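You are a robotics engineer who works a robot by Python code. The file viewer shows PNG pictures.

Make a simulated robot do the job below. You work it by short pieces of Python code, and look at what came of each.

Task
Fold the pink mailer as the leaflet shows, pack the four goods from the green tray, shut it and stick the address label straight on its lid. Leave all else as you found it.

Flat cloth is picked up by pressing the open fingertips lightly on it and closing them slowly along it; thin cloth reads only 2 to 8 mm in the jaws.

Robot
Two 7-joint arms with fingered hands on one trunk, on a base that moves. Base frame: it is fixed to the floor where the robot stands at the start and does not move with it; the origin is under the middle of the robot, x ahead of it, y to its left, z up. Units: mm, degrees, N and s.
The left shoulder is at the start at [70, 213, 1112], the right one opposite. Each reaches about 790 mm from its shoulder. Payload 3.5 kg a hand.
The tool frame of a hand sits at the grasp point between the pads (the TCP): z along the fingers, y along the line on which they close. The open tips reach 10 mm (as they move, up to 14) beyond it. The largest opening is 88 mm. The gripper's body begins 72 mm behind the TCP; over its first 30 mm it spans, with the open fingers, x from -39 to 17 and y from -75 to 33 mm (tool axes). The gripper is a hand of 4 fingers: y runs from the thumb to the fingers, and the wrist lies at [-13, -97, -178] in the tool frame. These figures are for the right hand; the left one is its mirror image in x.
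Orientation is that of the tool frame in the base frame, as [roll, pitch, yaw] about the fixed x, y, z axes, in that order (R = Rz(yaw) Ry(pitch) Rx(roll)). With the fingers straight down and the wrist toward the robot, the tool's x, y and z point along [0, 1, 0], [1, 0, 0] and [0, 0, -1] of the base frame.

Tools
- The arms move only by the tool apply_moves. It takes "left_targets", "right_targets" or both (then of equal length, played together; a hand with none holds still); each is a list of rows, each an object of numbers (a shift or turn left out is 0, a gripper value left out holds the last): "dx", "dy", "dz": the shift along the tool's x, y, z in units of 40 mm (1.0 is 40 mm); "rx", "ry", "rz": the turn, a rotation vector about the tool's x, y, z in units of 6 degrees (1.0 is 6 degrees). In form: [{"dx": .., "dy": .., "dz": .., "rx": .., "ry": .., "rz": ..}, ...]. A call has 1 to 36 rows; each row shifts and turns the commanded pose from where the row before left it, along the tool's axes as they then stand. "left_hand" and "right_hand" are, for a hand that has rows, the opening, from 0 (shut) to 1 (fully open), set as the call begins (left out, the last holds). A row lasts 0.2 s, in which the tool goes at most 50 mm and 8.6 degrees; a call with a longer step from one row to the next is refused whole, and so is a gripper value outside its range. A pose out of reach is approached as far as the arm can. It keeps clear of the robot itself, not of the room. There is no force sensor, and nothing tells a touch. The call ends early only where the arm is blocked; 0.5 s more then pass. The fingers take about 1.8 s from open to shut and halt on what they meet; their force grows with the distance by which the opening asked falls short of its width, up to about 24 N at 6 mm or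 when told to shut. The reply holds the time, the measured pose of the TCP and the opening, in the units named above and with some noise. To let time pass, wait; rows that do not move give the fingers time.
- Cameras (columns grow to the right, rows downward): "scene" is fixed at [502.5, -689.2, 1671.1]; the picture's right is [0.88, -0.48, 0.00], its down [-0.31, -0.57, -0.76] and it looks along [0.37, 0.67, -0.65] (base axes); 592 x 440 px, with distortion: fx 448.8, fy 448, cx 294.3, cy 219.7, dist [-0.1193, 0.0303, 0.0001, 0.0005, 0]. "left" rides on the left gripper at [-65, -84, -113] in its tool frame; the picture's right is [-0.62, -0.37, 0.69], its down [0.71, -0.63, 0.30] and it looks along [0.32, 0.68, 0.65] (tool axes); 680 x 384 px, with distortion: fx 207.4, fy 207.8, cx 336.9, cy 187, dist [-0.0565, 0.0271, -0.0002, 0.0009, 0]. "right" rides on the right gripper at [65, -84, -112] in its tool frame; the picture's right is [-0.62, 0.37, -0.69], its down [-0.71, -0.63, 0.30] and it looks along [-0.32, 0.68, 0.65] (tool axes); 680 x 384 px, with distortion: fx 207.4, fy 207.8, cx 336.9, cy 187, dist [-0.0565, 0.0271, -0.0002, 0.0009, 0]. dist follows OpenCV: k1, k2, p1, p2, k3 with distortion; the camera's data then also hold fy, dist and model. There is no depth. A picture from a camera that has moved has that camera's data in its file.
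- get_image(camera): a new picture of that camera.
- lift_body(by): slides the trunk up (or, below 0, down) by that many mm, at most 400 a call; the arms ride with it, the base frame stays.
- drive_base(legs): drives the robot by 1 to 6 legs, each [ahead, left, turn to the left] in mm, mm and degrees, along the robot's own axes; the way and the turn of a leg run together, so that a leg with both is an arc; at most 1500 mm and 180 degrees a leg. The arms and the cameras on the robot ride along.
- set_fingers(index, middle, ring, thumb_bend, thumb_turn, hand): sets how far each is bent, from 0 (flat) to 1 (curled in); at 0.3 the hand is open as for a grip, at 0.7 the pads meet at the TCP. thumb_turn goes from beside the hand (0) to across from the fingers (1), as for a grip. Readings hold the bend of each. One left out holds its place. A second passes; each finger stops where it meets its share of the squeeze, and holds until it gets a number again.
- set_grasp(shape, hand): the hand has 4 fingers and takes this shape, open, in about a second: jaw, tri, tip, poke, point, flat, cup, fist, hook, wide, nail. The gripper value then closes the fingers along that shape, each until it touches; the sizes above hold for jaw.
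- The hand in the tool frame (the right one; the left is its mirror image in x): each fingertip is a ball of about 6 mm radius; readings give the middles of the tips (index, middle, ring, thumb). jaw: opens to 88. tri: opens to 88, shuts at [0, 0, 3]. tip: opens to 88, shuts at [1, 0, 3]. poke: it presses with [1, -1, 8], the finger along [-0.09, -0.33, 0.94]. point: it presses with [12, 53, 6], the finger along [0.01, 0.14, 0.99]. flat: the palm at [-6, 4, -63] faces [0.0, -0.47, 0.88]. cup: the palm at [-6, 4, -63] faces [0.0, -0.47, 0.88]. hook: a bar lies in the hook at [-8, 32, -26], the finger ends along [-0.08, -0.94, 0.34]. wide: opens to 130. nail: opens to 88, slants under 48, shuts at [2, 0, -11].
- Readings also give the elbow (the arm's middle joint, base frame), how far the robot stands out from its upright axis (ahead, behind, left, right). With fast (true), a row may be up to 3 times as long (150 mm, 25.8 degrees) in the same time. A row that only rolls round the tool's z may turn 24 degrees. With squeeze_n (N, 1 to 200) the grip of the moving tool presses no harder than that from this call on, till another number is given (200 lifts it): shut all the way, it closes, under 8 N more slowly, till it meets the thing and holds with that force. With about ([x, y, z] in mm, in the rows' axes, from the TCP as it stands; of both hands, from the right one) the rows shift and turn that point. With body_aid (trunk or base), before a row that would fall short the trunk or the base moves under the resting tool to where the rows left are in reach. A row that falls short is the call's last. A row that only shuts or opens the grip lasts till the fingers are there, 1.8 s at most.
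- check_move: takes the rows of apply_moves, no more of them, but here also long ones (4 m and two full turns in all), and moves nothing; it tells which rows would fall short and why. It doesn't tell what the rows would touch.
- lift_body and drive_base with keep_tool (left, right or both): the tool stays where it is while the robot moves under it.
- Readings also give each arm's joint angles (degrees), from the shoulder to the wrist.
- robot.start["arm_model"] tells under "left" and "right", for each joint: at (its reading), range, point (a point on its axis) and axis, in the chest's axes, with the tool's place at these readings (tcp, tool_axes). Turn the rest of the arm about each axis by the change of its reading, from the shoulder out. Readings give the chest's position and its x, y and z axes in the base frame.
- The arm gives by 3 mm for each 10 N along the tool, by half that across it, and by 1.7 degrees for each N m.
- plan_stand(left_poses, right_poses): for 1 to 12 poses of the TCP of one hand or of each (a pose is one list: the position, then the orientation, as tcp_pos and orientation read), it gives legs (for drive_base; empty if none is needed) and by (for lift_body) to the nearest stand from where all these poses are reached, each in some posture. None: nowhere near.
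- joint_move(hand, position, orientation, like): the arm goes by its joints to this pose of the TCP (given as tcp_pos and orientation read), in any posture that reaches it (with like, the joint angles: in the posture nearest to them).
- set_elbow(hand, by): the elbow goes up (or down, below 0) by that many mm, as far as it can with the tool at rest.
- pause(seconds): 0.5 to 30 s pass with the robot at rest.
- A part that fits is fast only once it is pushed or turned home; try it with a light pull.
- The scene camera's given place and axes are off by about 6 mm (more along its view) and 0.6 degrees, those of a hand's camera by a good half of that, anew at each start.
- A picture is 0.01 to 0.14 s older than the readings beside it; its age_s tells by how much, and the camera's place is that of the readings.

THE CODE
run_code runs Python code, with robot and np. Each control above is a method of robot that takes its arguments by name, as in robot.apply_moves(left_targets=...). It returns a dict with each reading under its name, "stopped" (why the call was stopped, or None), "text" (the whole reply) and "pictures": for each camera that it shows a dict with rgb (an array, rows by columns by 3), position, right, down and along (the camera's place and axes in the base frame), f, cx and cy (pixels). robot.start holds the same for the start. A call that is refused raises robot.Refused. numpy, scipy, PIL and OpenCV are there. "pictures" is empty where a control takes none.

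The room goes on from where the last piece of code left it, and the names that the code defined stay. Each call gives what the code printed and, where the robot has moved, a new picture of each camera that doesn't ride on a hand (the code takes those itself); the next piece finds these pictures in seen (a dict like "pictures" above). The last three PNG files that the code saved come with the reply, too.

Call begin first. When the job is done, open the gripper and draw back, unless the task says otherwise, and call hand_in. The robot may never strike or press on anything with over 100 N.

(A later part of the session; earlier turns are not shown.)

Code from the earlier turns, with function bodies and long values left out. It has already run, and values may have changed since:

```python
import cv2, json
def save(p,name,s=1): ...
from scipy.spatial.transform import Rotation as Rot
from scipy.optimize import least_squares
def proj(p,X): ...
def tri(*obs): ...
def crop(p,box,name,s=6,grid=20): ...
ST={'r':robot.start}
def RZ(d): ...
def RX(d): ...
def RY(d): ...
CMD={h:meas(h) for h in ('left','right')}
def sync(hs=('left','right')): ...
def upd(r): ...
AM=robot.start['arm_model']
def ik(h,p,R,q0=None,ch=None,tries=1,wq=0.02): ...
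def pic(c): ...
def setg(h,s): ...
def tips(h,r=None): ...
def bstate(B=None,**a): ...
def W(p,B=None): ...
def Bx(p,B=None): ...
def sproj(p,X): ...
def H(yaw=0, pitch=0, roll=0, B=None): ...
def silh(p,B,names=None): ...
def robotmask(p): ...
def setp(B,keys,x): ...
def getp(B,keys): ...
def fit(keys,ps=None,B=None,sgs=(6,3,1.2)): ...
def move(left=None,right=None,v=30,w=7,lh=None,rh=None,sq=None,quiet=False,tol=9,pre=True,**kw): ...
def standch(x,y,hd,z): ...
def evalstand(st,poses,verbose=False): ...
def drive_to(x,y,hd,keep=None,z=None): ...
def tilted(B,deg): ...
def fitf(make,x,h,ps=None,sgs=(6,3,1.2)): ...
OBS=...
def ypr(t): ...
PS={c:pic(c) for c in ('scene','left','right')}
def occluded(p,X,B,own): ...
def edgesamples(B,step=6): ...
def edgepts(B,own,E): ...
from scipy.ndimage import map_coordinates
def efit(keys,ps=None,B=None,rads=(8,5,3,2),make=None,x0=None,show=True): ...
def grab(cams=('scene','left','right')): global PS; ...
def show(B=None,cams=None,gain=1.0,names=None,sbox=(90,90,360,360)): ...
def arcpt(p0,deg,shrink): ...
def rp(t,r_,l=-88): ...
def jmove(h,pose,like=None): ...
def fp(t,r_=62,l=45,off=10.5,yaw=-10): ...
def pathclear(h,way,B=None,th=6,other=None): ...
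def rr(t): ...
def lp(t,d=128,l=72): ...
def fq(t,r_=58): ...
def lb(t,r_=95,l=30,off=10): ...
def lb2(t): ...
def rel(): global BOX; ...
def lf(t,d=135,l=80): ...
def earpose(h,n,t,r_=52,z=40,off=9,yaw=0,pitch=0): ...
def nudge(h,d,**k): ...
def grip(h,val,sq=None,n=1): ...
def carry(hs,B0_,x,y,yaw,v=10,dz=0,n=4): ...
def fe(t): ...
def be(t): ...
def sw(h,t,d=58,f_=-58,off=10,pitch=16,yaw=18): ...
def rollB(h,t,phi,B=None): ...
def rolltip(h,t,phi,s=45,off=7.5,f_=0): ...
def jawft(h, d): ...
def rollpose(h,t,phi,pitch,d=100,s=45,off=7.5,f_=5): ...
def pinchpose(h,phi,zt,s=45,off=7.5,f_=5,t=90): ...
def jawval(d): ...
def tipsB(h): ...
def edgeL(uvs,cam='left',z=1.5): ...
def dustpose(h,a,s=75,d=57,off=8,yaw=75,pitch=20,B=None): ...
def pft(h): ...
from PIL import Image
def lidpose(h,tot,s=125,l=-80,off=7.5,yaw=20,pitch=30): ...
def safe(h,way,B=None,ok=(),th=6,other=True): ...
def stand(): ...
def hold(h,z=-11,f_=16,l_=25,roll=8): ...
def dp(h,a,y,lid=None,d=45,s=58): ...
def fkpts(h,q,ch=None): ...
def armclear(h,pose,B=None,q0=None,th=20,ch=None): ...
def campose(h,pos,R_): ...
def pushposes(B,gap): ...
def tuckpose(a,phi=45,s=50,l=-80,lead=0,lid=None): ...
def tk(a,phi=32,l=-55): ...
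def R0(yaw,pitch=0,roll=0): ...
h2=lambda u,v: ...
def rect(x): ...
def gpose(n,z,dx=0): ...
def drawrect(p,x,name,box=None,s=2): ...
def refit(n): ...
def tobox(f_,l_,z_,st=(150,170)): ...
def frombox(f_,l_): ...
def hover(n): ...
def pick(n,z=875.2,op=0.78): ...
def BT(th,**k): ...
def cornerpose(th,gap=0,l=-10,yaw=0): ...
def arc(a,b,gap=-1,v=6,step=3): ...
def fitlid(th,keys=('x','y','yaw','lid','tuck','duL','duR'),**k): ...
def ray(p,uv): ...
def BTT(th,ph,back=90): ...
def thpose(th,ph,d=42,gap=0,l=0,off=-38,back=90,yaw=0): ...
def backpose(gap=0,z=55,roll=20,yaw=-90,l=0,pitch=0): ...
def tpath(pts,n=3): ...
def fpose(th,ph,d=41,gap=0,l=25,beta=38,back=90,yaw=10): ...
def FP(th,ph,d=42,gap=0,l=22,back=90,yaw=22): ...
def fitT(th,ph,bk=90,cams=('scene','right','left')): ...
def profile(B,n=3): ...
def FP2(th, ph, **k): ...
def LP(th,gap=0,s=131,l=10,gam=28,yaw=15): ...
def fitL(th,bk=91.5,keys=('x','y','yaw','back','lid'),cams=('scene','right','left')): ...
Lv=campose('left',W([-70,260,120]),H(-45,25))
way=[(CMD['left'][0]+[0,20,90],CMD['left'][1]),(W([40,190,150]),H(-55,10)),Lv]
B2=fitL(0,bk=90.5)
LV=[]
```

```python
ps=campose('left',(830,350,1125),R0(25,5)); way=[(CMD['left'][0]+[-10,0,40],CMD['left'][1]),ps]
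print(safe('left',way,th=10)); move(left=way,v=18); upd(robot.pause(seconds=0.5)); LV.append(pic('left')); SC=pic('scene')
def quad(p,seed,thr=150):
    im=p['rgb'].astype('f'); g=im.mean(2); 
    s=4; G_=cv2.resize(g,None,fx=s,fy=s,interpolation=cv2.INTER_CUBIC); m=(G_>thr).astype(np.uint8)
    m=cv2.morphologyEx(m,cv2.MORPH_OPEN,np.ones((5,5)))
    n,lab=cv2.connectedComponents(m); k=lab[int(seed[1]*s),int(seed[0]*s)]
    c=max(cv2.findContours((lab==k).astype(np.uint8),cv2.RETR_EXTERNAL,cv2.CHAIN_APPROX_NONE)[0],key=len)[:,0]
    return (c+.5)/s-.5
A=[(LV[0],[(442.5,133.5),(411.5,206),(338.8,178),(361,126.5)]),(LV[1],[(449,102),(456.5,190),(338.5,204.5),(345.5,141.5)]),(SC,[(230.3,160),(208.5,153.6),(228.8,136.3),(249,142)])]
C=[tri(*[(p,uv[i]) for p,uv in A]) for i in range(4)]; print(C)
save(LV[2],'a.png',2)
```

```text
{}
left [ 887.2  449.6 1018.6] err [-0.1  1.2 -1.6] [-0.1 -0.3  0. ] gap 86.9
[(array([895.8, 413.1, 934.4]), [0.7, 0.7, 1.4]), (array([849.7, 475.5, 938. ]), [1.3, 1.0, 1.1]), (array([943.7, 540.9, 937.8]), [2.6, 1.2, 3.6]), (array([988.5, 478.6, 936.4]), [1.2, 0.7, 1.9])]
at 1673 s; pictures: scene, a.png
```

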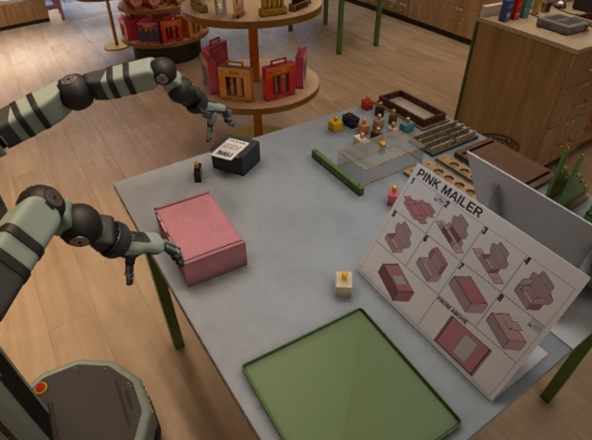

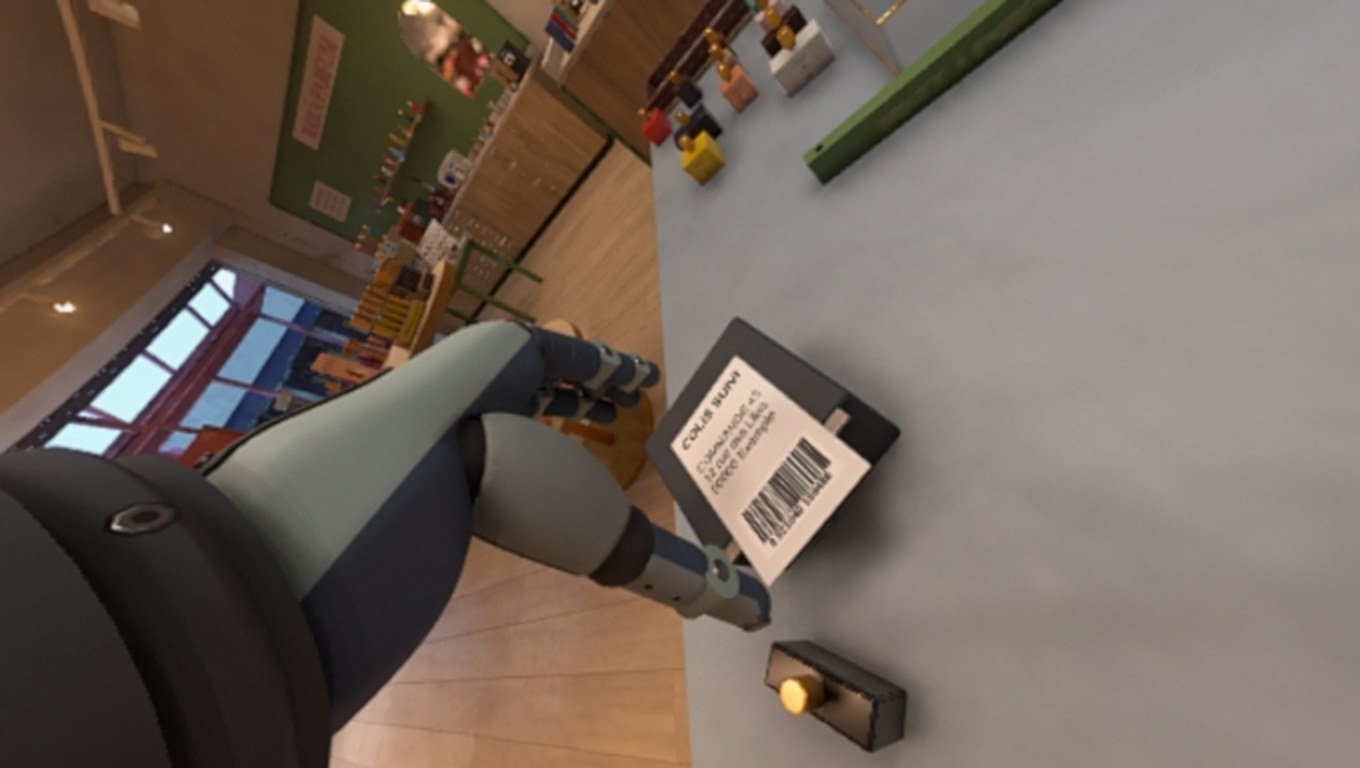

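```python
def labC(x):
    # x: near-edge centre xyz, yaw, pitch(up at far end), roll, width, length
    R_=RZ(x[3])@RY(-x[4])@RX(x[5]); w,l=x[6]/2,x[7]
    return np.array(x[:3])+np.array([[0,-w,0],[0,w,0],[l,w,0],[l,-w,0]])@R_.T
def labfit(ps,x,free=range(8),rads=(4,2,1.2),wts=None,edges=(0,1,2,3),lo=.06,hi=.94,mask=True):
    x=np.array(x,float); free=list(free); ts=np.linspace(lo,hi,30); wts=wts or [1]*len(ps)
    def pts(x):
        C=labC(x); return np.vstack([C[k]*(1-ts[:,None])+C[(k+1)%4]*ts[:,None] for k in edges]),np.vstack([np.tile((C[(k+1)%4]-C[k])/100,(30,1)) for k in edges]),C.mean(0)
    for rad in rads:
        X,T,c=pts(x); obs=[]
        for p,w in zip(ps,wts):
            g=cv2.GaussianBlur(p['rgb'][...,1].astype('f'),(0,0),.5); uv,ok=sproj(p,X); t=sproj(p,X+T)[0]-uv; t/=np.linalg.norm(t,axis=1)[:,None]; nr=np.c_[-t[:,1],t[:,0]]
            nr*=np.sign(((uv-sproj(p,c[None])[0])*nr).sum(1))[:,None]
            ss=np.arange(-rad-.5,rad+.51,.1); Q=uv[:,None]+ss[None,:,None]*nr[:,None]; V=map_coordinates(g,[Q[...,1],Q[...,0]],order=3,mode='nearest')
            D=V[:,:-10]-V[:,10:]; k=D.argmax(1); i=np.arange(len(k)); good=ok&(D[i,k]>10)&(V[i,np.maximum(k-3,0)]>130)&(uv>2).all(1)&(uv<np.array(g.shape[::-1])-3).all(1)
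            obs.append((p,good,(uv+ss[5:-5][k][:,None]*nr)[good],nr[good],w))
        def mk(v): y=x.copy(); y[free]=v; return y
        def f(v):
            X=pts(mk(v))[0]; return np.concatenate([w*((sproj(p,X[g])[0]-q)*n).sum(1) for p,g,q,n,w in obs]+[(v-x[free])*.01])
        o=least_squares(f,x[free],loss='cauchy',f_scale=.6); x=mk(o.x)
    print(x.round(1),'n',[int(o_[1].sum()) for o_ in obs],'med',np.median(abs(o.fun)).round(2)); return x
def drawlab(p,x,name,box=None,s=3):
    im=cv2.resize(p['rgb'],None,fx=s,fy=s,interpolation=cv2.INTER_CUBIC).copy(); C=labC(x)
    for k in range(4):
        for t in np.linspace(0,1,25):
            u=(proj(p,C[k]*(1-t)+C[(k+1)%4]*t)+.5)*s-.5; cv2.circle(im,(int(round(u[0])),int(round(u[1]))),1,(0,255,0),-1)
    if box is not None: im=im[box[1]*s:box[3]*s,box[0]*s:box[2]*s]
    Image.fromarray(im).save(name)
x0=[873,444,936.5,35,0,0,77,114]
LAB=labfit(LV,x0); labfit(LV+[SC],LAB,wts=[1,1,1,1]); LAB=labfit(LV,[*LAB[:4],0,0,*LAB[6:]],free=(0,1,2,3,6,7))
def Lf(P): return (np.array(P)-LAB[:3])@RZ(LAB[3])
for nm,q in dict(barR=[(LV[0],(425.5,122.5)),(LV[1],(421,104.5)),(LV[2],(425,208))],barL=[(LV[0],(386.5,209.5)),(LV[1],(424,209))],cap=[(LV[0],(438.5,255.5)),(LV[1],(529.5,239.5)),(LV[2],(397.5,347.5))],
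   b1=[(LV[0],(476.5,243.5)),(LV[1],(564,207)),(LV[2],(439,350))],b2=[(LV[0],(483,267)),(LV[1],(601.5,234)),(LV[2],(435,376))],b3=[(LV[0],(417,248)),(LV[1],(481,250)),(LV[2],(386,321))],b4=[(LV[0],(418,268)),(LV[1],(501,277)),(LV[2],(382,341))],foot=[(LV[0],(406,225)),(LV[1],(443.5,234))]).items():
    P_,e=tri(*q); print(nm,P_,Lf(P_).round(1),e)
drawlab(LV[1],LAB,'a.png',(300,80,500,260),5); drawlab(LV[2],LAB,'b.png',(300,140,480,320),5)
```

```text
[872.8 444.2 935.1  35.1   0.7  -0.2  76.8 114. ] n [120, 120, 120] med 0.19
[872.8 444.2 935.1  35.1   0.6  -0.1  76.8 114.4] n [120, 120, 120, 120] med 0.2
[872.5 444.1 935.7  35.    0.    0.   76.8 115.1] n [120, 120, 120] med 0.2
barR [921.6 417.3 931.4] [ 24.7 -50.1  -4.3] [0.4, 0.3, 0.7]
barL [862.7 499.1 935.3] [23.5 50.6 -0.4] [0.1, 0.1]
cap [805.3 481.8 914. ] [-33.4  69.5 -21.7] [0.5, 0.4, 0.9]
b1 [803.6 451.4 894.3] [-52.2  45.5 -41.4] [0.8, 0.4, 1.2]
b2 [785.  459.  895.6] [-63.1  62.4 -40.1] [0.5, 0.6, 0.7]
b3 [825.9 503.3 895.3] [ -4.2  75.3 -40.4] [0.4, 0.5, 0.5]
b4 [807.4 512.  895.3] [-14.3  93.  -40.4] [0.7, 0.4, 0.8]
foot [864.7 510.7 868.6] [ 31.8  59.1 -67.1] [0.5, 0.5]
at 1673 s; pictures: a.png, b.png
```

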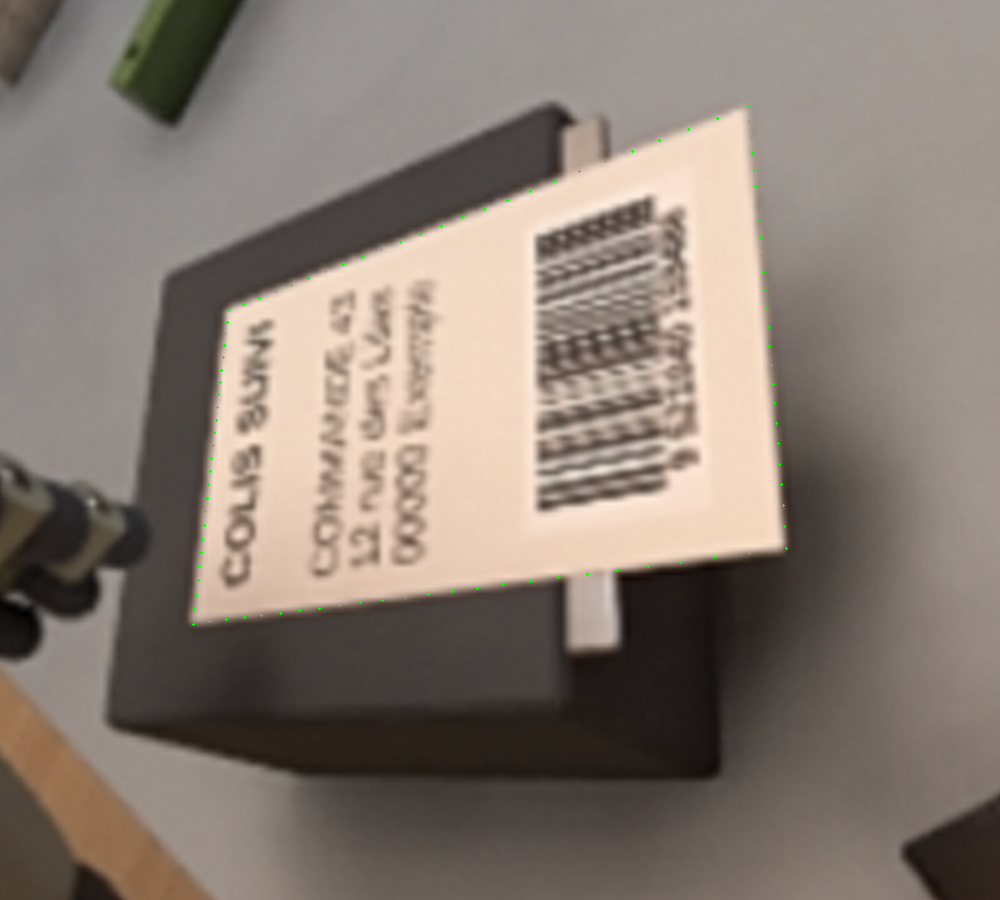

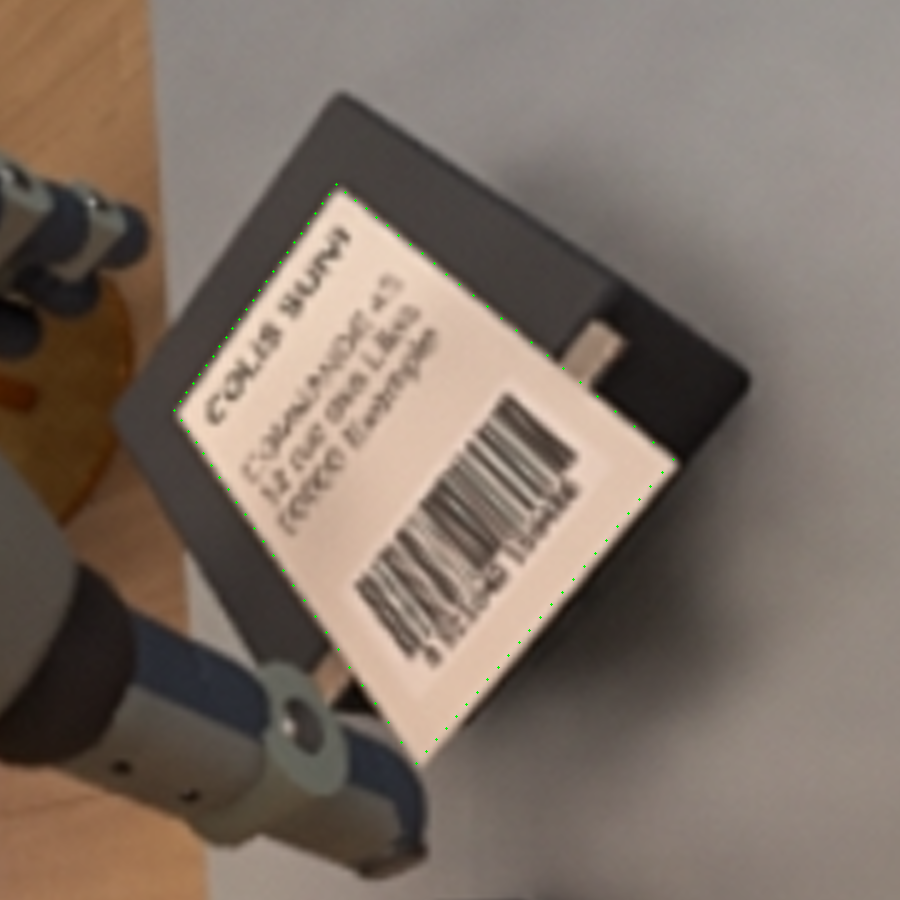

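```python
for h in ('left','right'): print(h,AM[h]['range'])
def margin(h,q):
    rg=np.array(AM[h]['range']); m=np.minimum(q-rg[:,0],rg[:,1]-q); m[3]=min(q[3]-20,144-q[3]); return m.min()
def msik(h,pose,st,n=8,seed=0):
    ch=standch(*st); rg=np.array(AM[h]['range'],float); rng=np.random.default_rng(seed); out=[]
    for t in range(n):
        q0=np.array(ST['r'][h+'_joint angles'],float) if t==0 else rng.uniform(rg[:,0]*.7+rg[:,1]*.3,rg[:,0]*.3+rg[:,1]*.7)
        if t: q0[4:]=rng.uniform(rg[4:,0],rg[4:,1])*.8
        q,e=ik(h,*pose,q0,ch,wq=.005)
        if e<1: out.append((round(margin(h,q)),q.round().tolist()))
    return sorted(out,reverse=True)[:2]
Gp=LAB[:3]+RZ(35)@[10,0,0]
def RF(yaw,pitch,flip):
    R_=R0(yaw,pitch); return R_@RZ(180) if flip else R_
for h,sts in (('left',[(200,150,0,1100),(200,100,25,1100),(210,250,10,1100)]),('right',[(210,480,0,1100),(200,350,25,1100)])):
    for st in sts:
        print(h,st,'flip',msik(h,(Gp,RF(35,90,True)),st),'| flip100',msik(h,(Gp,RF(35,105,True)),st,5)[:1],'| plain',msik(h,(Gp,RF(30,62,False)),st,4)[:1])
```

```text
left [[-66.0, 170.0], [-23.0, 147.0], [-147.0, 147.0], [2.0, 144.0], [-84.0, 84.0], [-115.0, 115.0], [-172.0, 172.0]]
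right [[-66.0, 170.0], [-23.0, 147.0], [-147.0, 147.0], [2.0, 144.0], [-84.0, 84.0], [-115.0, 115.0], [-172.0, 172.0]]
left (200, 150, 0, 1100) flip [(13, [122.0, -10.0, -1.0, 82.0, 29.0, 2.0, -145.0]), (13, [120.0, 3.0, 18.0, 80.0, 44.0, 9.0, -159.0])] | flip100 [(33, [55.0, 31.0, 114.0, 83.0, -38.0, 79.0, 48.0])] | plain [(28, [102.0, 30.0, 41.0, 89.0, 18.0, 87.0, -29.0])]
left (200, 100, 25, 1100) flip [(17, [76.0, -6.0, 120.0, 37.0, 25.0, 58.0, 85.0]), (17, [74.0, -6.0, 123.0, 38.0, 21.0, 60.0, 79.0])] | flip100 [(20, [67.0, -3.0, 111.0, 46.0, -10.0, 57.0, 65.0])] | plain [(22, [90.0, -1.0, 45.0, 54.0, -5.0, 64.0, -50.0])]
left (210, 250, 10, 1100) flip [(22, [60.0, -1.0, 121.0, 64.0, -33.0, 86.0, 41.0]), (21, [67.0, 3.0, 126.0, 63.0, 39.0, 86.0, 104.0])] | flip100 [(30, [66.0, 7.0, 100.0, 68.0, -20.0, 84.0, 71.0])] | plain [(25, [92.0, 7.0, 59.0, 75.0, 22.0, 90.0, -38.0])]
right (210, 480, 0, 1100) flip [(50, [90.0, 30.0, 85.0, 87.0, 34.0, 17.0, 104.0]), (49, [88.0, 30.0, 87.0, 87.0, 35.0, 17.0, 102.0])] | flip100 [(53, [80.0, 35.0, 84.0, 91.0, 9.0, 22.0, 90.0])] | plain [(34, [87.0, 26.0, 50.0, 82.0, -50.0, 27.0, -92.0])]
right (200, 350, 25, 1100) flip [(44, [92.0, 48.0, 84.0, 100.0, 40.0, 32.0, 119.0]), (38, [114.0, 39.0, 49.0, 101.0, 26.0, 26.0, 134.0])] | flip100 [(40, [77.0, 52.0, 88.0, 104.0, 9.0, 41.0, 95.0])] | plain [(22, [85.0, 43.0, 50.0, 95.0, -62.0, 43.0, -108.0])]
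at 1673 s; pictures: none, as the robot has not moved
```

```python
ims=np.mean([pic('scene')['rgb'].astype('f') for _ in range(4)],0); S2=dict(SC); S2['rgb']=ims.astype(np.uint8)
crop(S2,(425,305,505,385),'a.png',12,10); crop(S2,(370,235,560,375),'b.png',6,20)
print(ST['r']['text'][-900:])
```

```text
[174.8, 0.2, 115.0]
left_finger_gap: 86.9
left_shape: jaw
left_bend: [0.31, 0.3, 0.3, 0.33, 0.97]
left_fingertips: [[-4.5, 48.2, 2.4], [10.3, 49.4, 2.9], [23.0, 50.6, -0.1], [-0.8, -50.1, 1.1]]
left_joint angles: [104.9, 11.8, 76.9, 37.0, 67.8, 15.2, -42.0]
left_elbow: [524.5, 477.8, 1218.7]
right_tcp_pos: [555.0, -26.4, 1032.6]
right_orientation: [179.8, 0.1, 100.0]
right_finger_gap: 80.4
right_shape: jaw
right_bend: [0.31, 0.3, 0.3, 0.35, 0.97]
right_fingertips: [[4.5, 50.0, 2.5], [-9.1, 49.3, 3.9], [-23.3, 51.1, 1.3], [0.2, -49.9, 0.5]]
right_joint angles: [161.7, 69.9, 44.8, 143.9, 68.2, 0.8, -29.1]
right_elbow: [296.4, -249.5, 1255.4]
trunk travel left (down, up): [-714.0, 126.0]
robot x, y, heading: [168.1, 229.9, 0.1]
stands out: [773.0, 265.0, 314.0, 553.0]
chest position: [172.5, 229.7, 1150.8]
chest axes: [[1.0, 0.0009, -0.0032], [-0.0009, 1.0, 0.0008], [0.0032, -0.0008, 1.0]]
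at 1677 s; pictures: a.png, b.png
```

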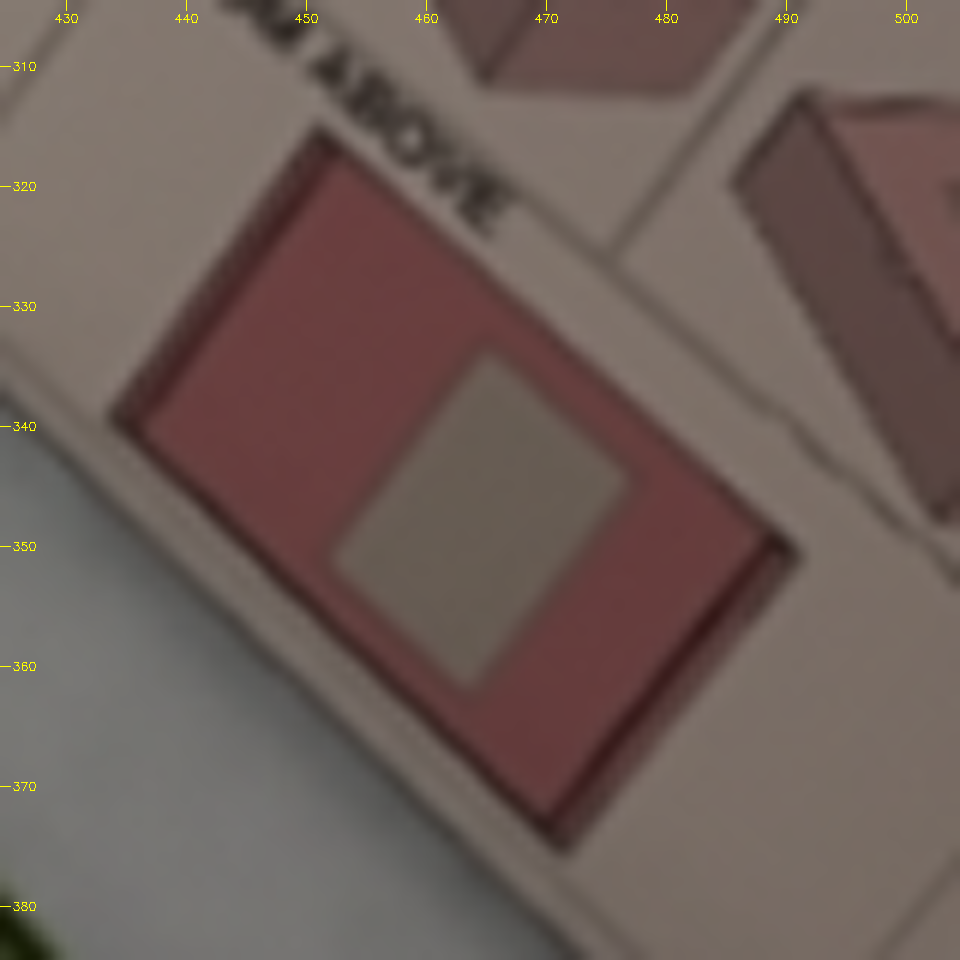

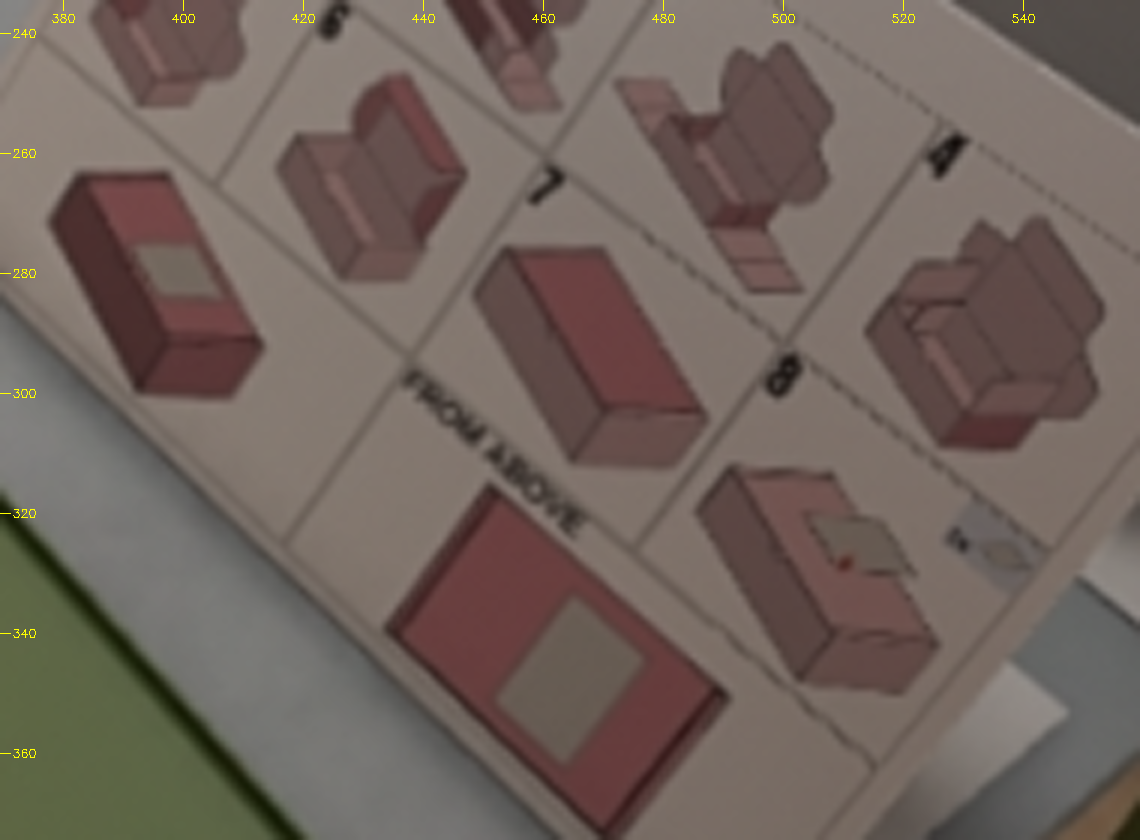

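```python
def und(p,uv):
    K=np.array([[p['f'],0,p['cx']],[0,p.get('fy',p['f']),p['cy']],[0,0,1.]]); return cv2.undistortPoints(np.array(uv,float)[:,None],K,np.array(p['dist'],float))[:,0]
cv=lambda a:np.array(a,float)/12-.5+[425,305]
Hm=cv2.getPerspectiveTransform(und(SC,cv([(319,120),(803,553),(563,860),(106,417)])).astype('f'),np.array([[79,121],[79,-121],[-79,-121],[-79,121]],'f'))
q=cv2.perspectiveTransform(und(SC,cv([(487,343),(636,481),(470,701),(327,563)]))[None].astype('f'),Hm)[0]; print(q.round(1),q.mean(0))
def LPz(u,v=-8,z=0,pitch=90,yaw=0): return (LAB[:3]+RZ(LAB[3])@[u,v,z],RF(LAB[3]+yaw,pitch,True))
for st in [(180,400,0,1150),(180,400,15,1150),(170,350,20,1150),(170,330,30,1150),(185,450,5,1100)]:
    print(st,[msik('right',ps,st,5)[:1] for ps in (LPz(8),LPz(-90,z=60))])
```

```text
[[ 56.5  17.1]
 [ 55.6 -58. ]
 [-58.1 -58.6]
 [-57.8  16. ]] [ -1.  -20.9]
(180, 400, 0, 1150) [[(37, [80.0, 14.0, 90.0, 65.0, 30.0, 17.0, 94.0])], [(44, [95.0, 32.0, 81.0, 100.0, 36.0, 23.0, 113.0])]]
(180, 400, 15, 1150) [[(57, [94.0, 37.0, 67.0, 87.0, 22.0, 21.0, 113.0])], [(29, [101.0, 55.0, 73.0, 115.0, 36.0, 29.0, 118.0])]]
(170, 350, 20, 1150) [[(55, [94.0, 35.0, 66.0, 84.0, 24.0, 23.0, 117.0])], [(31, [97.0, 53.0, 79.0, 113.0, 41.0, 33.0, 122.0])]]
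(170, 330, 30, 1150) [[(52, [78.0, 52.0, 92.0, 92.0, 32.0, 32.0, 107.0])], [(24, [102.0, 65.0, 74.0, 120.0, 43.0, 36.0, 127.0])]]
(185, 450, 5, 1100) [[(50, [89.0, 32.0, 85.0, 82.0, 34.0, 16.0, 103.0])], [(35, [93.0, 49.0, 96.0, 109.0, 49.0, 21.0, 112.0])]]
at 1677 s; pictures: none, as the robot has not moved
```

```python
OBS['blackbottle']=([797,461,875],[813,501,875],24); OBS['cap']=([805,482,895],[805,482,906],11)
way=[(np.array([800,600,1040.]),R0(-10,5)),(np.array([720,680,1020.]),R0(-35,10))]
print(safe('left',way,th=10)); move(left=way,v=22)
move(right=(np.array([640,60,1090.]),R0(15,10)),v=22)
drive_to(160,350,16,keep='both',z=1170)
ps=(np.array([690,260,1080.]),RF(25,85,True)); sol=msik('right',ps,stand(),6); print(sol,ST['r']['right_joint angles'])
```

```text
{}
left [ 718.7  682.2 1018.9] err [-1.3  2.2 -1.1] [ 0.  -0.1 -0.1] gap 86.9
right [ 640.1   60.4 1093.5] err [0.1 0.4 3.5] [ 0.  -0.1 -0. ] gap 80.4
 [168.2, 311.5, 10.9] [169.8, 312.3, 1168.0] [('left', array([-0.7,  3. , -0.5])), ('right', array([0.4, 1.5, 0.7]))]
[(8, [130.0, 45.0, 66.0, 136.0, 61.0, 24.0, 164.0]), (7, [141.0, 40.0, 50.0, 137.0, 49.0, 23.0, 165.0])] [169.6, 86.6, 47.1, 133.9, 78.7, 3.5, -47.0]
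at 1690 s; pictures: scene
```

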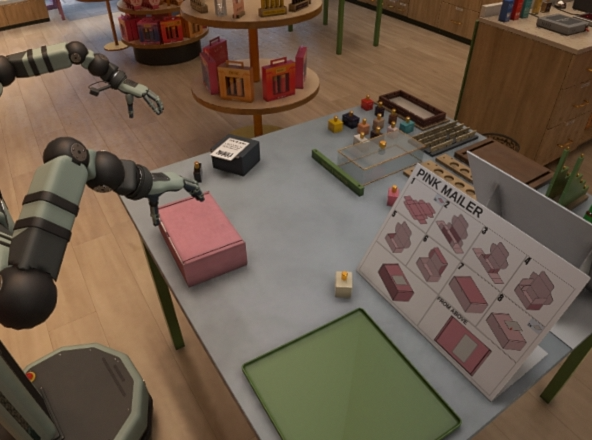

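```python
way=[(np.array([760,200,1090.]),R0(20,20)),(np.array([800,310,1090.]),R0(25,25))]
print(safe('right',way,th=15)); move(right=way,v=22)
drive_to(160,350,16,keep='both',z=1170)
ps=(np.array([800,340,1080.]),RF(30,85,True)); sol=msik('right',ps,stand(),6); print(sol,ST['r']['right_joint angles'])
# roll about the hand's long axis by rows
p0,Ra=CMD['right']; rel=Rot.from_matrix(Ra.T@ps[1]).as_rotvec(); print(np.degrees(np.linalg.norm(rel)),rel/np.linalg.norm(rel))
ax=rel/np.linalg.norm(rel); an=np.linalg.norm(rel); wr=np.array([-13,-97,-178.])
for a_ in (an,an-2*np.pi):
    Wp=[]
    for t in np.linspace(0,1,9)[1:]:
        R_=Ra@Rot.from_rotvec(ax*a_*t).as_matrix(); w=(p0+Ra@wr)*(1-t)+(ps[0]+ps[1]@wr)*t; Wp.append((w-R_@wr,R_))
    print(round(np.degrees(a_))); evalstand(stand(),[('right',w_) for w_ in Wp],verbose=True)
    globals()['WP'+('a' if a_>0 else 'b')]=Wp
```

```text
{}
right [ 800.6  312.1 1090.9] err [0.6 2.1 0.9] [0.2 0.1 0.1] gap 80.4
 [155.3, 349.5, 16.1] [163.5, 351.4, 1170.0] [('left', array([-0.2, -0.2, -0.6])), ('right', array([1.6, 0.5, 1.8]))]
[(32, [115.0, 48.0, 72.0, 109.0, 52.0, 18.0, 134.0]), (31, [131.0, 41.0, 48.0, 110.0, 38.0, 14.0, 141.0])] [133.4, 50.8, 50.1, 110.7, 33.5, 22.9, -45.8]
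177.0508660553424 [0.  0.5 0.9]
177
right [130.   49.6  53.6 108.9  37.7  24.2 -22.8] 0.0 35
right [127.7  49.2  57.  108.6  42.8  25.    0.7] 0.0 35
right [125.3  48.7  60.3 108.3  47.4  24.7  24.1] 0.0 36
right [122.9  48.3  63.6 108.1  51.2  23.6  47.1] 0.0 33
right [120.4  48.1  66.9 108.   53.8  22.1  69.4] 0.0 30
right [117.7  48.1  70.2 108.   55.2  20.7  91. ] 0.0 29
right [114.9  48.3  73.6 108.1  55.5  19.6 112.2] 0.0 29
right [111.9  48.5  77.1 108.3  54.9  19.3 132.9] 0.0 29
-183
right [134.   48.3  46.6 109.6  28.2  20.8 -68.3] 0.0 34
right [135.6  46.3  43.  110.   24.4  18.6 -89.7] 0.0 34
right [ 137.3   43.9   39.3  110.4   21.5   16.1 -110.5] 0.0 33
right [ 139.1   40.8   35.5  110.7   19.3   13.6 -130.6] 0.0 31
right [ 140.8   37.2   31.7  110.9   17.6   11.5 -150.1] 0.0 22
right [ 142.4   33.1   27.8  111.    16.3    9.9 -169.2] 0.0 3
right [ 148.5    0.1   -5.6  111.   -18.7    9.6 -171. ] 0.0 1
right [ 144.3  -22.   -22.5  108.3  -33.2   10.6 -171. ] 19.9 1
at 1698 s; pictures: scene
```

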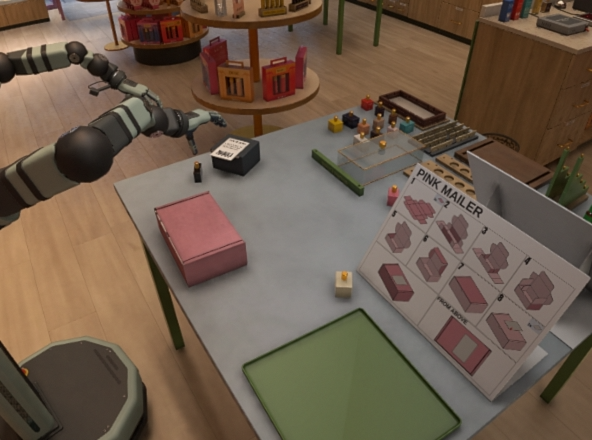

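```python
print(safe('right',WPa,th=30)); move(right=WPa,v=24,w=7)
grip('right',0.42,sq=200,n=6)
way=[LPz(-55,z=70),LPz(-40,z=0)]
print(safe('right',way,th=4,ok=('printer','blackbottle','cap'))); move(right=way[0],v=18); upd(robot.pause(seconds=0.5)); R1=pic('right'); move(right=way[1],v=10)
upd(robot.pause(seconds=0.5)); R2=pic('right'); print(ST['r']['right_joint angles'],[Lf(t).round(1) for t in tips('right')])
labfit([R1,R2],LAB,free=(0,1,2,3))
drawlab(R1,LAB,'a.png',s=2); drawlab(R2,LAB,'b.png',s=2); drawlab(pic('left'),LAB,'c.png',s=2)
```

```text
{}
right [ 797.9  341.6 1079.7] err [-2.1  1.6 -0.3] [-0.1  0.3 -0.2] gap 80.4
right gap 36.7 [[4.9, 23.9, 4.3], [-8.8, 24.2, 3.9], [-23.0, 24.8, -0.1], [0.1, -25.1, 1.8]]
{'blackbottle': ('ring1', 16.1, 0.9473684210526315)}
right [ 832.   406.  1006.6] err [-0.1  0.   0.9] [ 0.  -0.   0.1] gap 36.7
right [844.7 414.2 934.7] err [ 0.3 -0.4 -1. ] [-0.1 -0.1 -0.2] gap 36.7
[90.1, 36.6, 69.0, 90.5, 21.4, 27.5, 112.6] [array([-35.9, -13.4, -24.8]), array([-36.2,   0.3, -25.1]), array([-40.2,  14.5, -25.7]), array([-38.4,  -8.5,  24.2])]
[869.2 440.5 937.5  34.6   0.    0.   76.8 115.1] n [111, 103] med 0.5
at 1715 s; pictures: scene, a.png, b.png, c.png
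```

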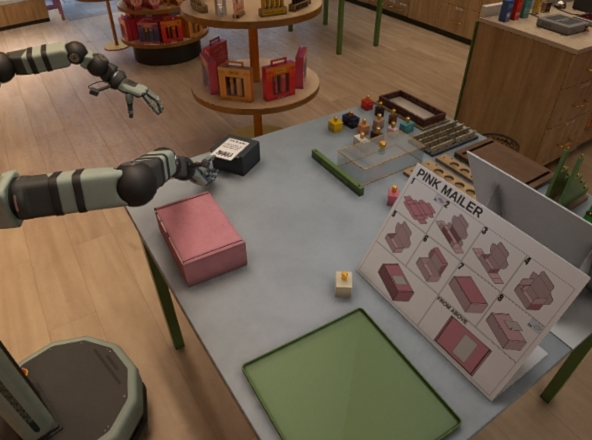

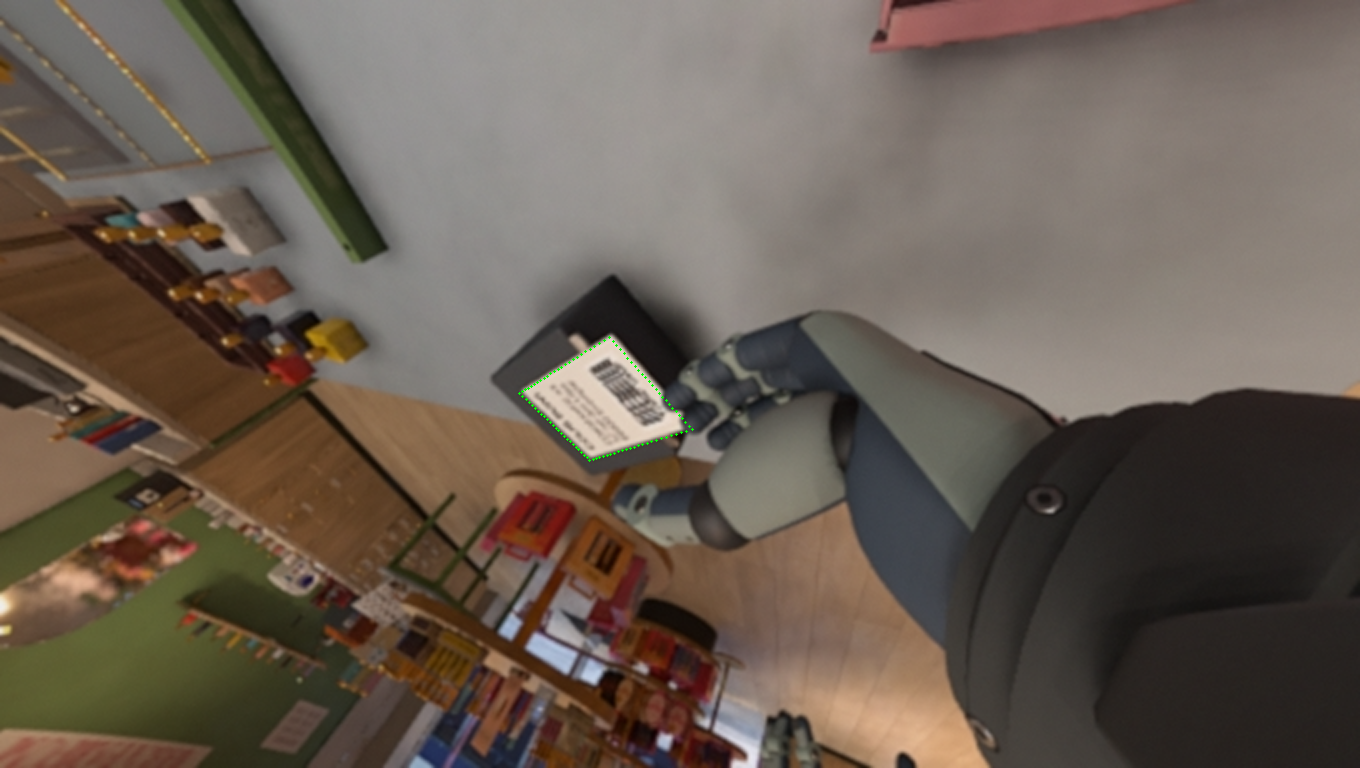

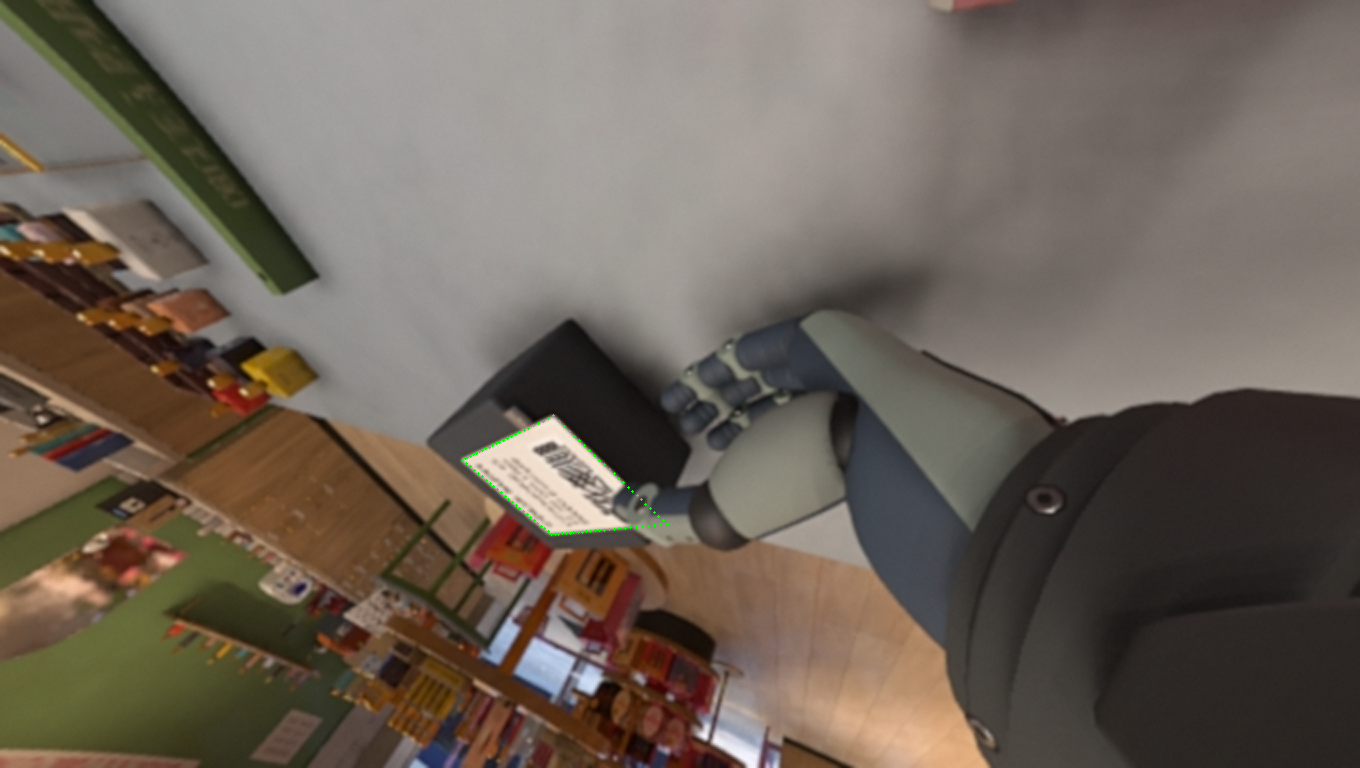

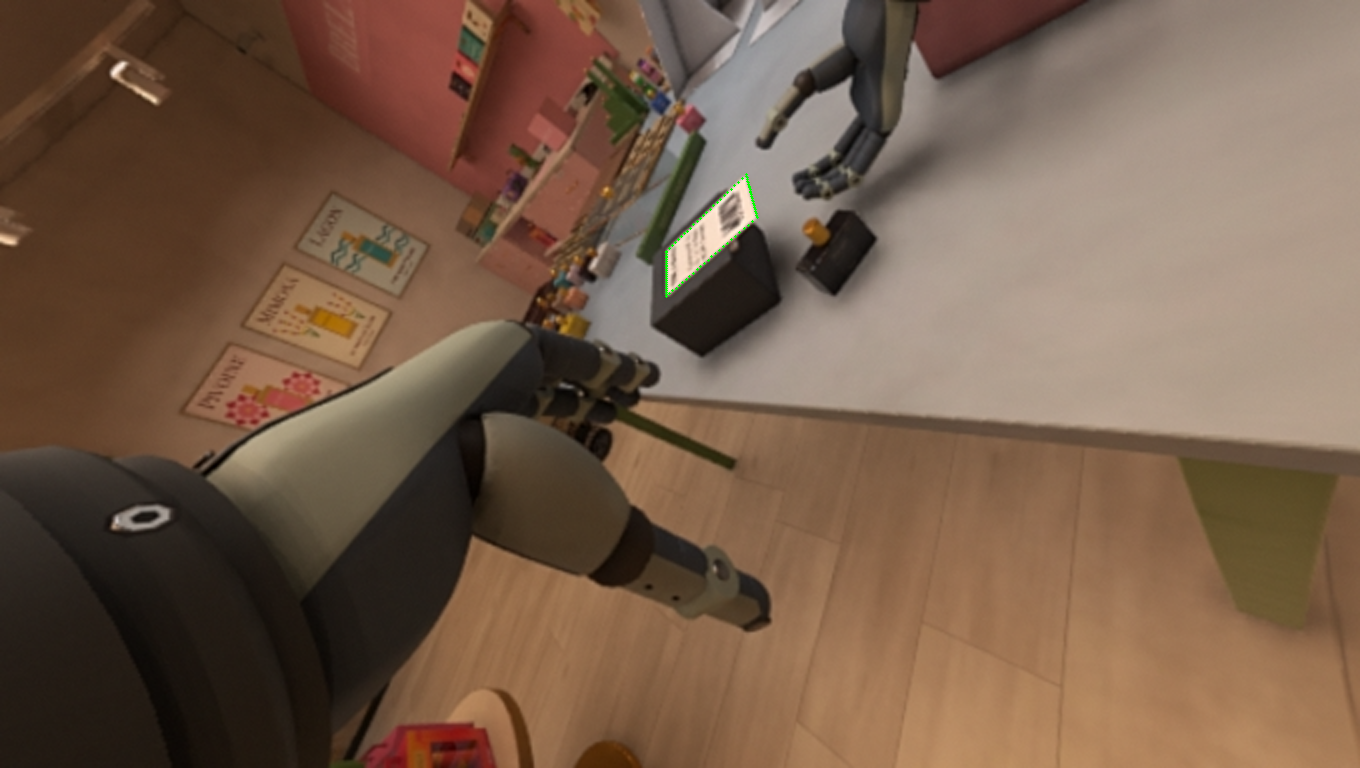

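```python
L3=pic('left'); LAB2=labfit([R1,R2,L3]+LV,LAB,free=(0,1,2,3))
sync(['right']); move(right=LPz(-12,z=0),v=6); grip('right',0.25,sq=200,n=4); move(right=LPz(6,z=0),v=4)
upd(robot.pause(seconds=0.5)); R3=pic('right'); L3=pic('left'); print([Lf(t).round(1) for t in tips('right')])
drawlab(R3,LAB,'a.png',(220,160,420,320),5); crop(L3,(320,20,460,160),'b.png',7)
print([proj(L3,t).round(1) for t in tips('right')],[proj(R3,t).round(1) for t in tips('right')])
```

```text
[872.7 444.1 935.5  35.    0.    0.   76.8 115.1] n [113, 103, 120, 120, 120, 120] med 0.3
right [865.6 432.2 936.2] err [-1.7  1.6  0.5] [ 0. -0. -0.] gap 36.7
right gap 22.8 [[5.1, 15.7, 2.7], [-8.3, 15.2, 2.8], [-23.1, 17.1, -0.5], [-0.3, -18.1, 2.2]]
right [882.1 441.4 937. ] err [0.1 0.4 1.3] [-0.2 -0.1 -0.1] gap 22.8
[array([  8.8, -12.6, -14.4]), array([  8.9,   0.8, -13.9]), array([  5.6,  15.6, -15.8]), array([ 8.3, -7.1, 19.4])]
[array([375.6, 101.7]), array([376.3, 105.3]), array([379.5, 109. ]), array([364.1,  91.2])] [array([329.5, 205.5]), array([339.3, 216.8]), array([353.3, 225.9]), array([316.2, 242.8])]
at 1720 s; pictures: scene, a.png, b.png
```

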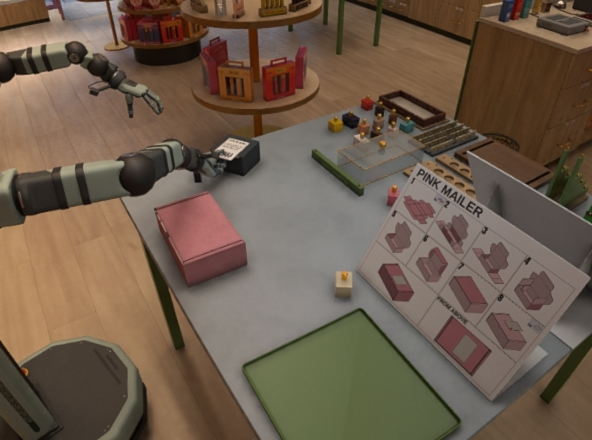

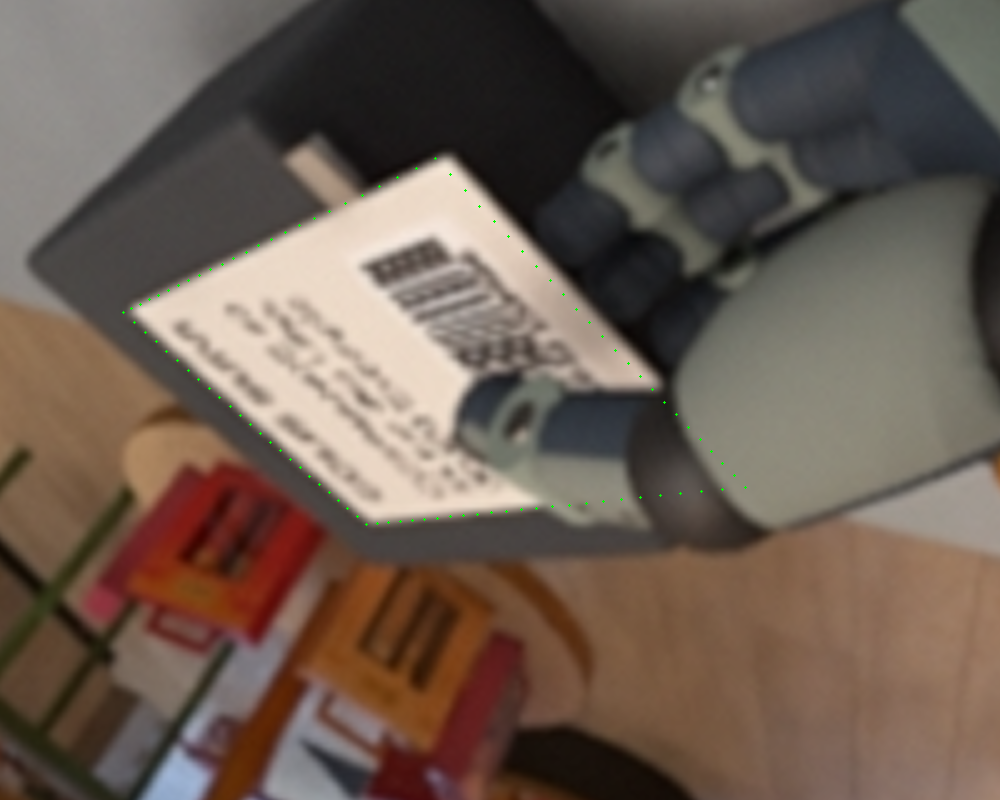

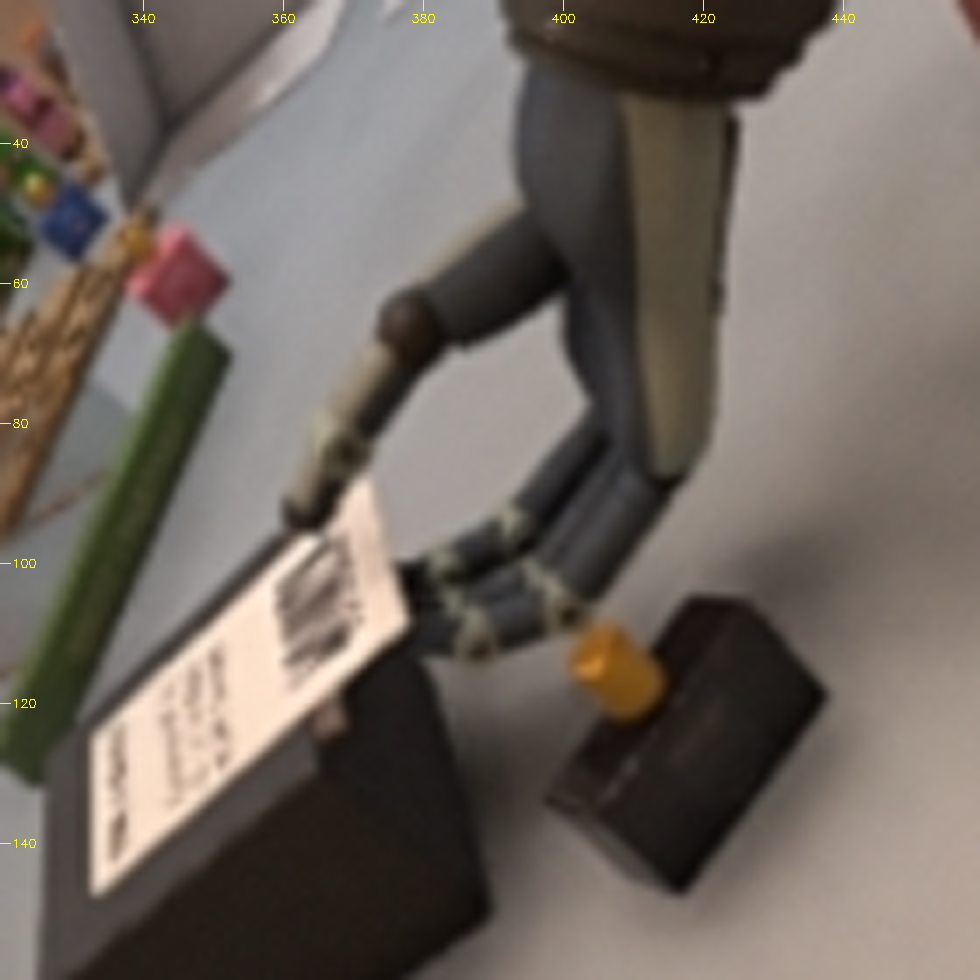

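```python
nudge('right',RZ(35)@[2.2,0,-2.3],v=2)
grip('right',0.09,sq=12,n=4); print([Lf(t).round(1) for t in tips('right')])
grip('right',0,sq=12,n=5); print([Lf(t).round(1) for t in tips('right')])
R3=pic('right'); L3=pic('left')
drawlab(R3,LAB,'a.png',(220,160,420,320),5); drawlab(L3,LAB,'b.png',(320,20,460,160),7)
```

```text
right [884.1 443.  934.7] err [0.3 0.8 1.3] [-0.1 -0.1 -0. ] gap 22.8
right gap 6.3 [[4.9, 9.9, 3.0], [-9.3, 10.3, 2.9], [-22.3, 10.1, -0.4], [0.1, -10.9, 3.0]]
[array([ 11.7, -12.4, -11.1]), array([ 11.7,   1.8, -11.5]), array([  8.5,  14.8, -11.3]), array([11.8, -7.6,  9.7])]
right gap 0.0 [[3.6, 2.7, 3.9], [-8.5, 4.2, 2.2], [-24.0, 3.1, -0.4], [0.3, -5.3, 2.1]]
[array([ 13. , -10.8,  -4.5]), array([11.3,  1.3, -6. ]), array([ 8.7, 16.8, -4.9]), array([11.2, -7.5,  3.5])]
at 1724 s; pictures: scene, a.png, b.png
```

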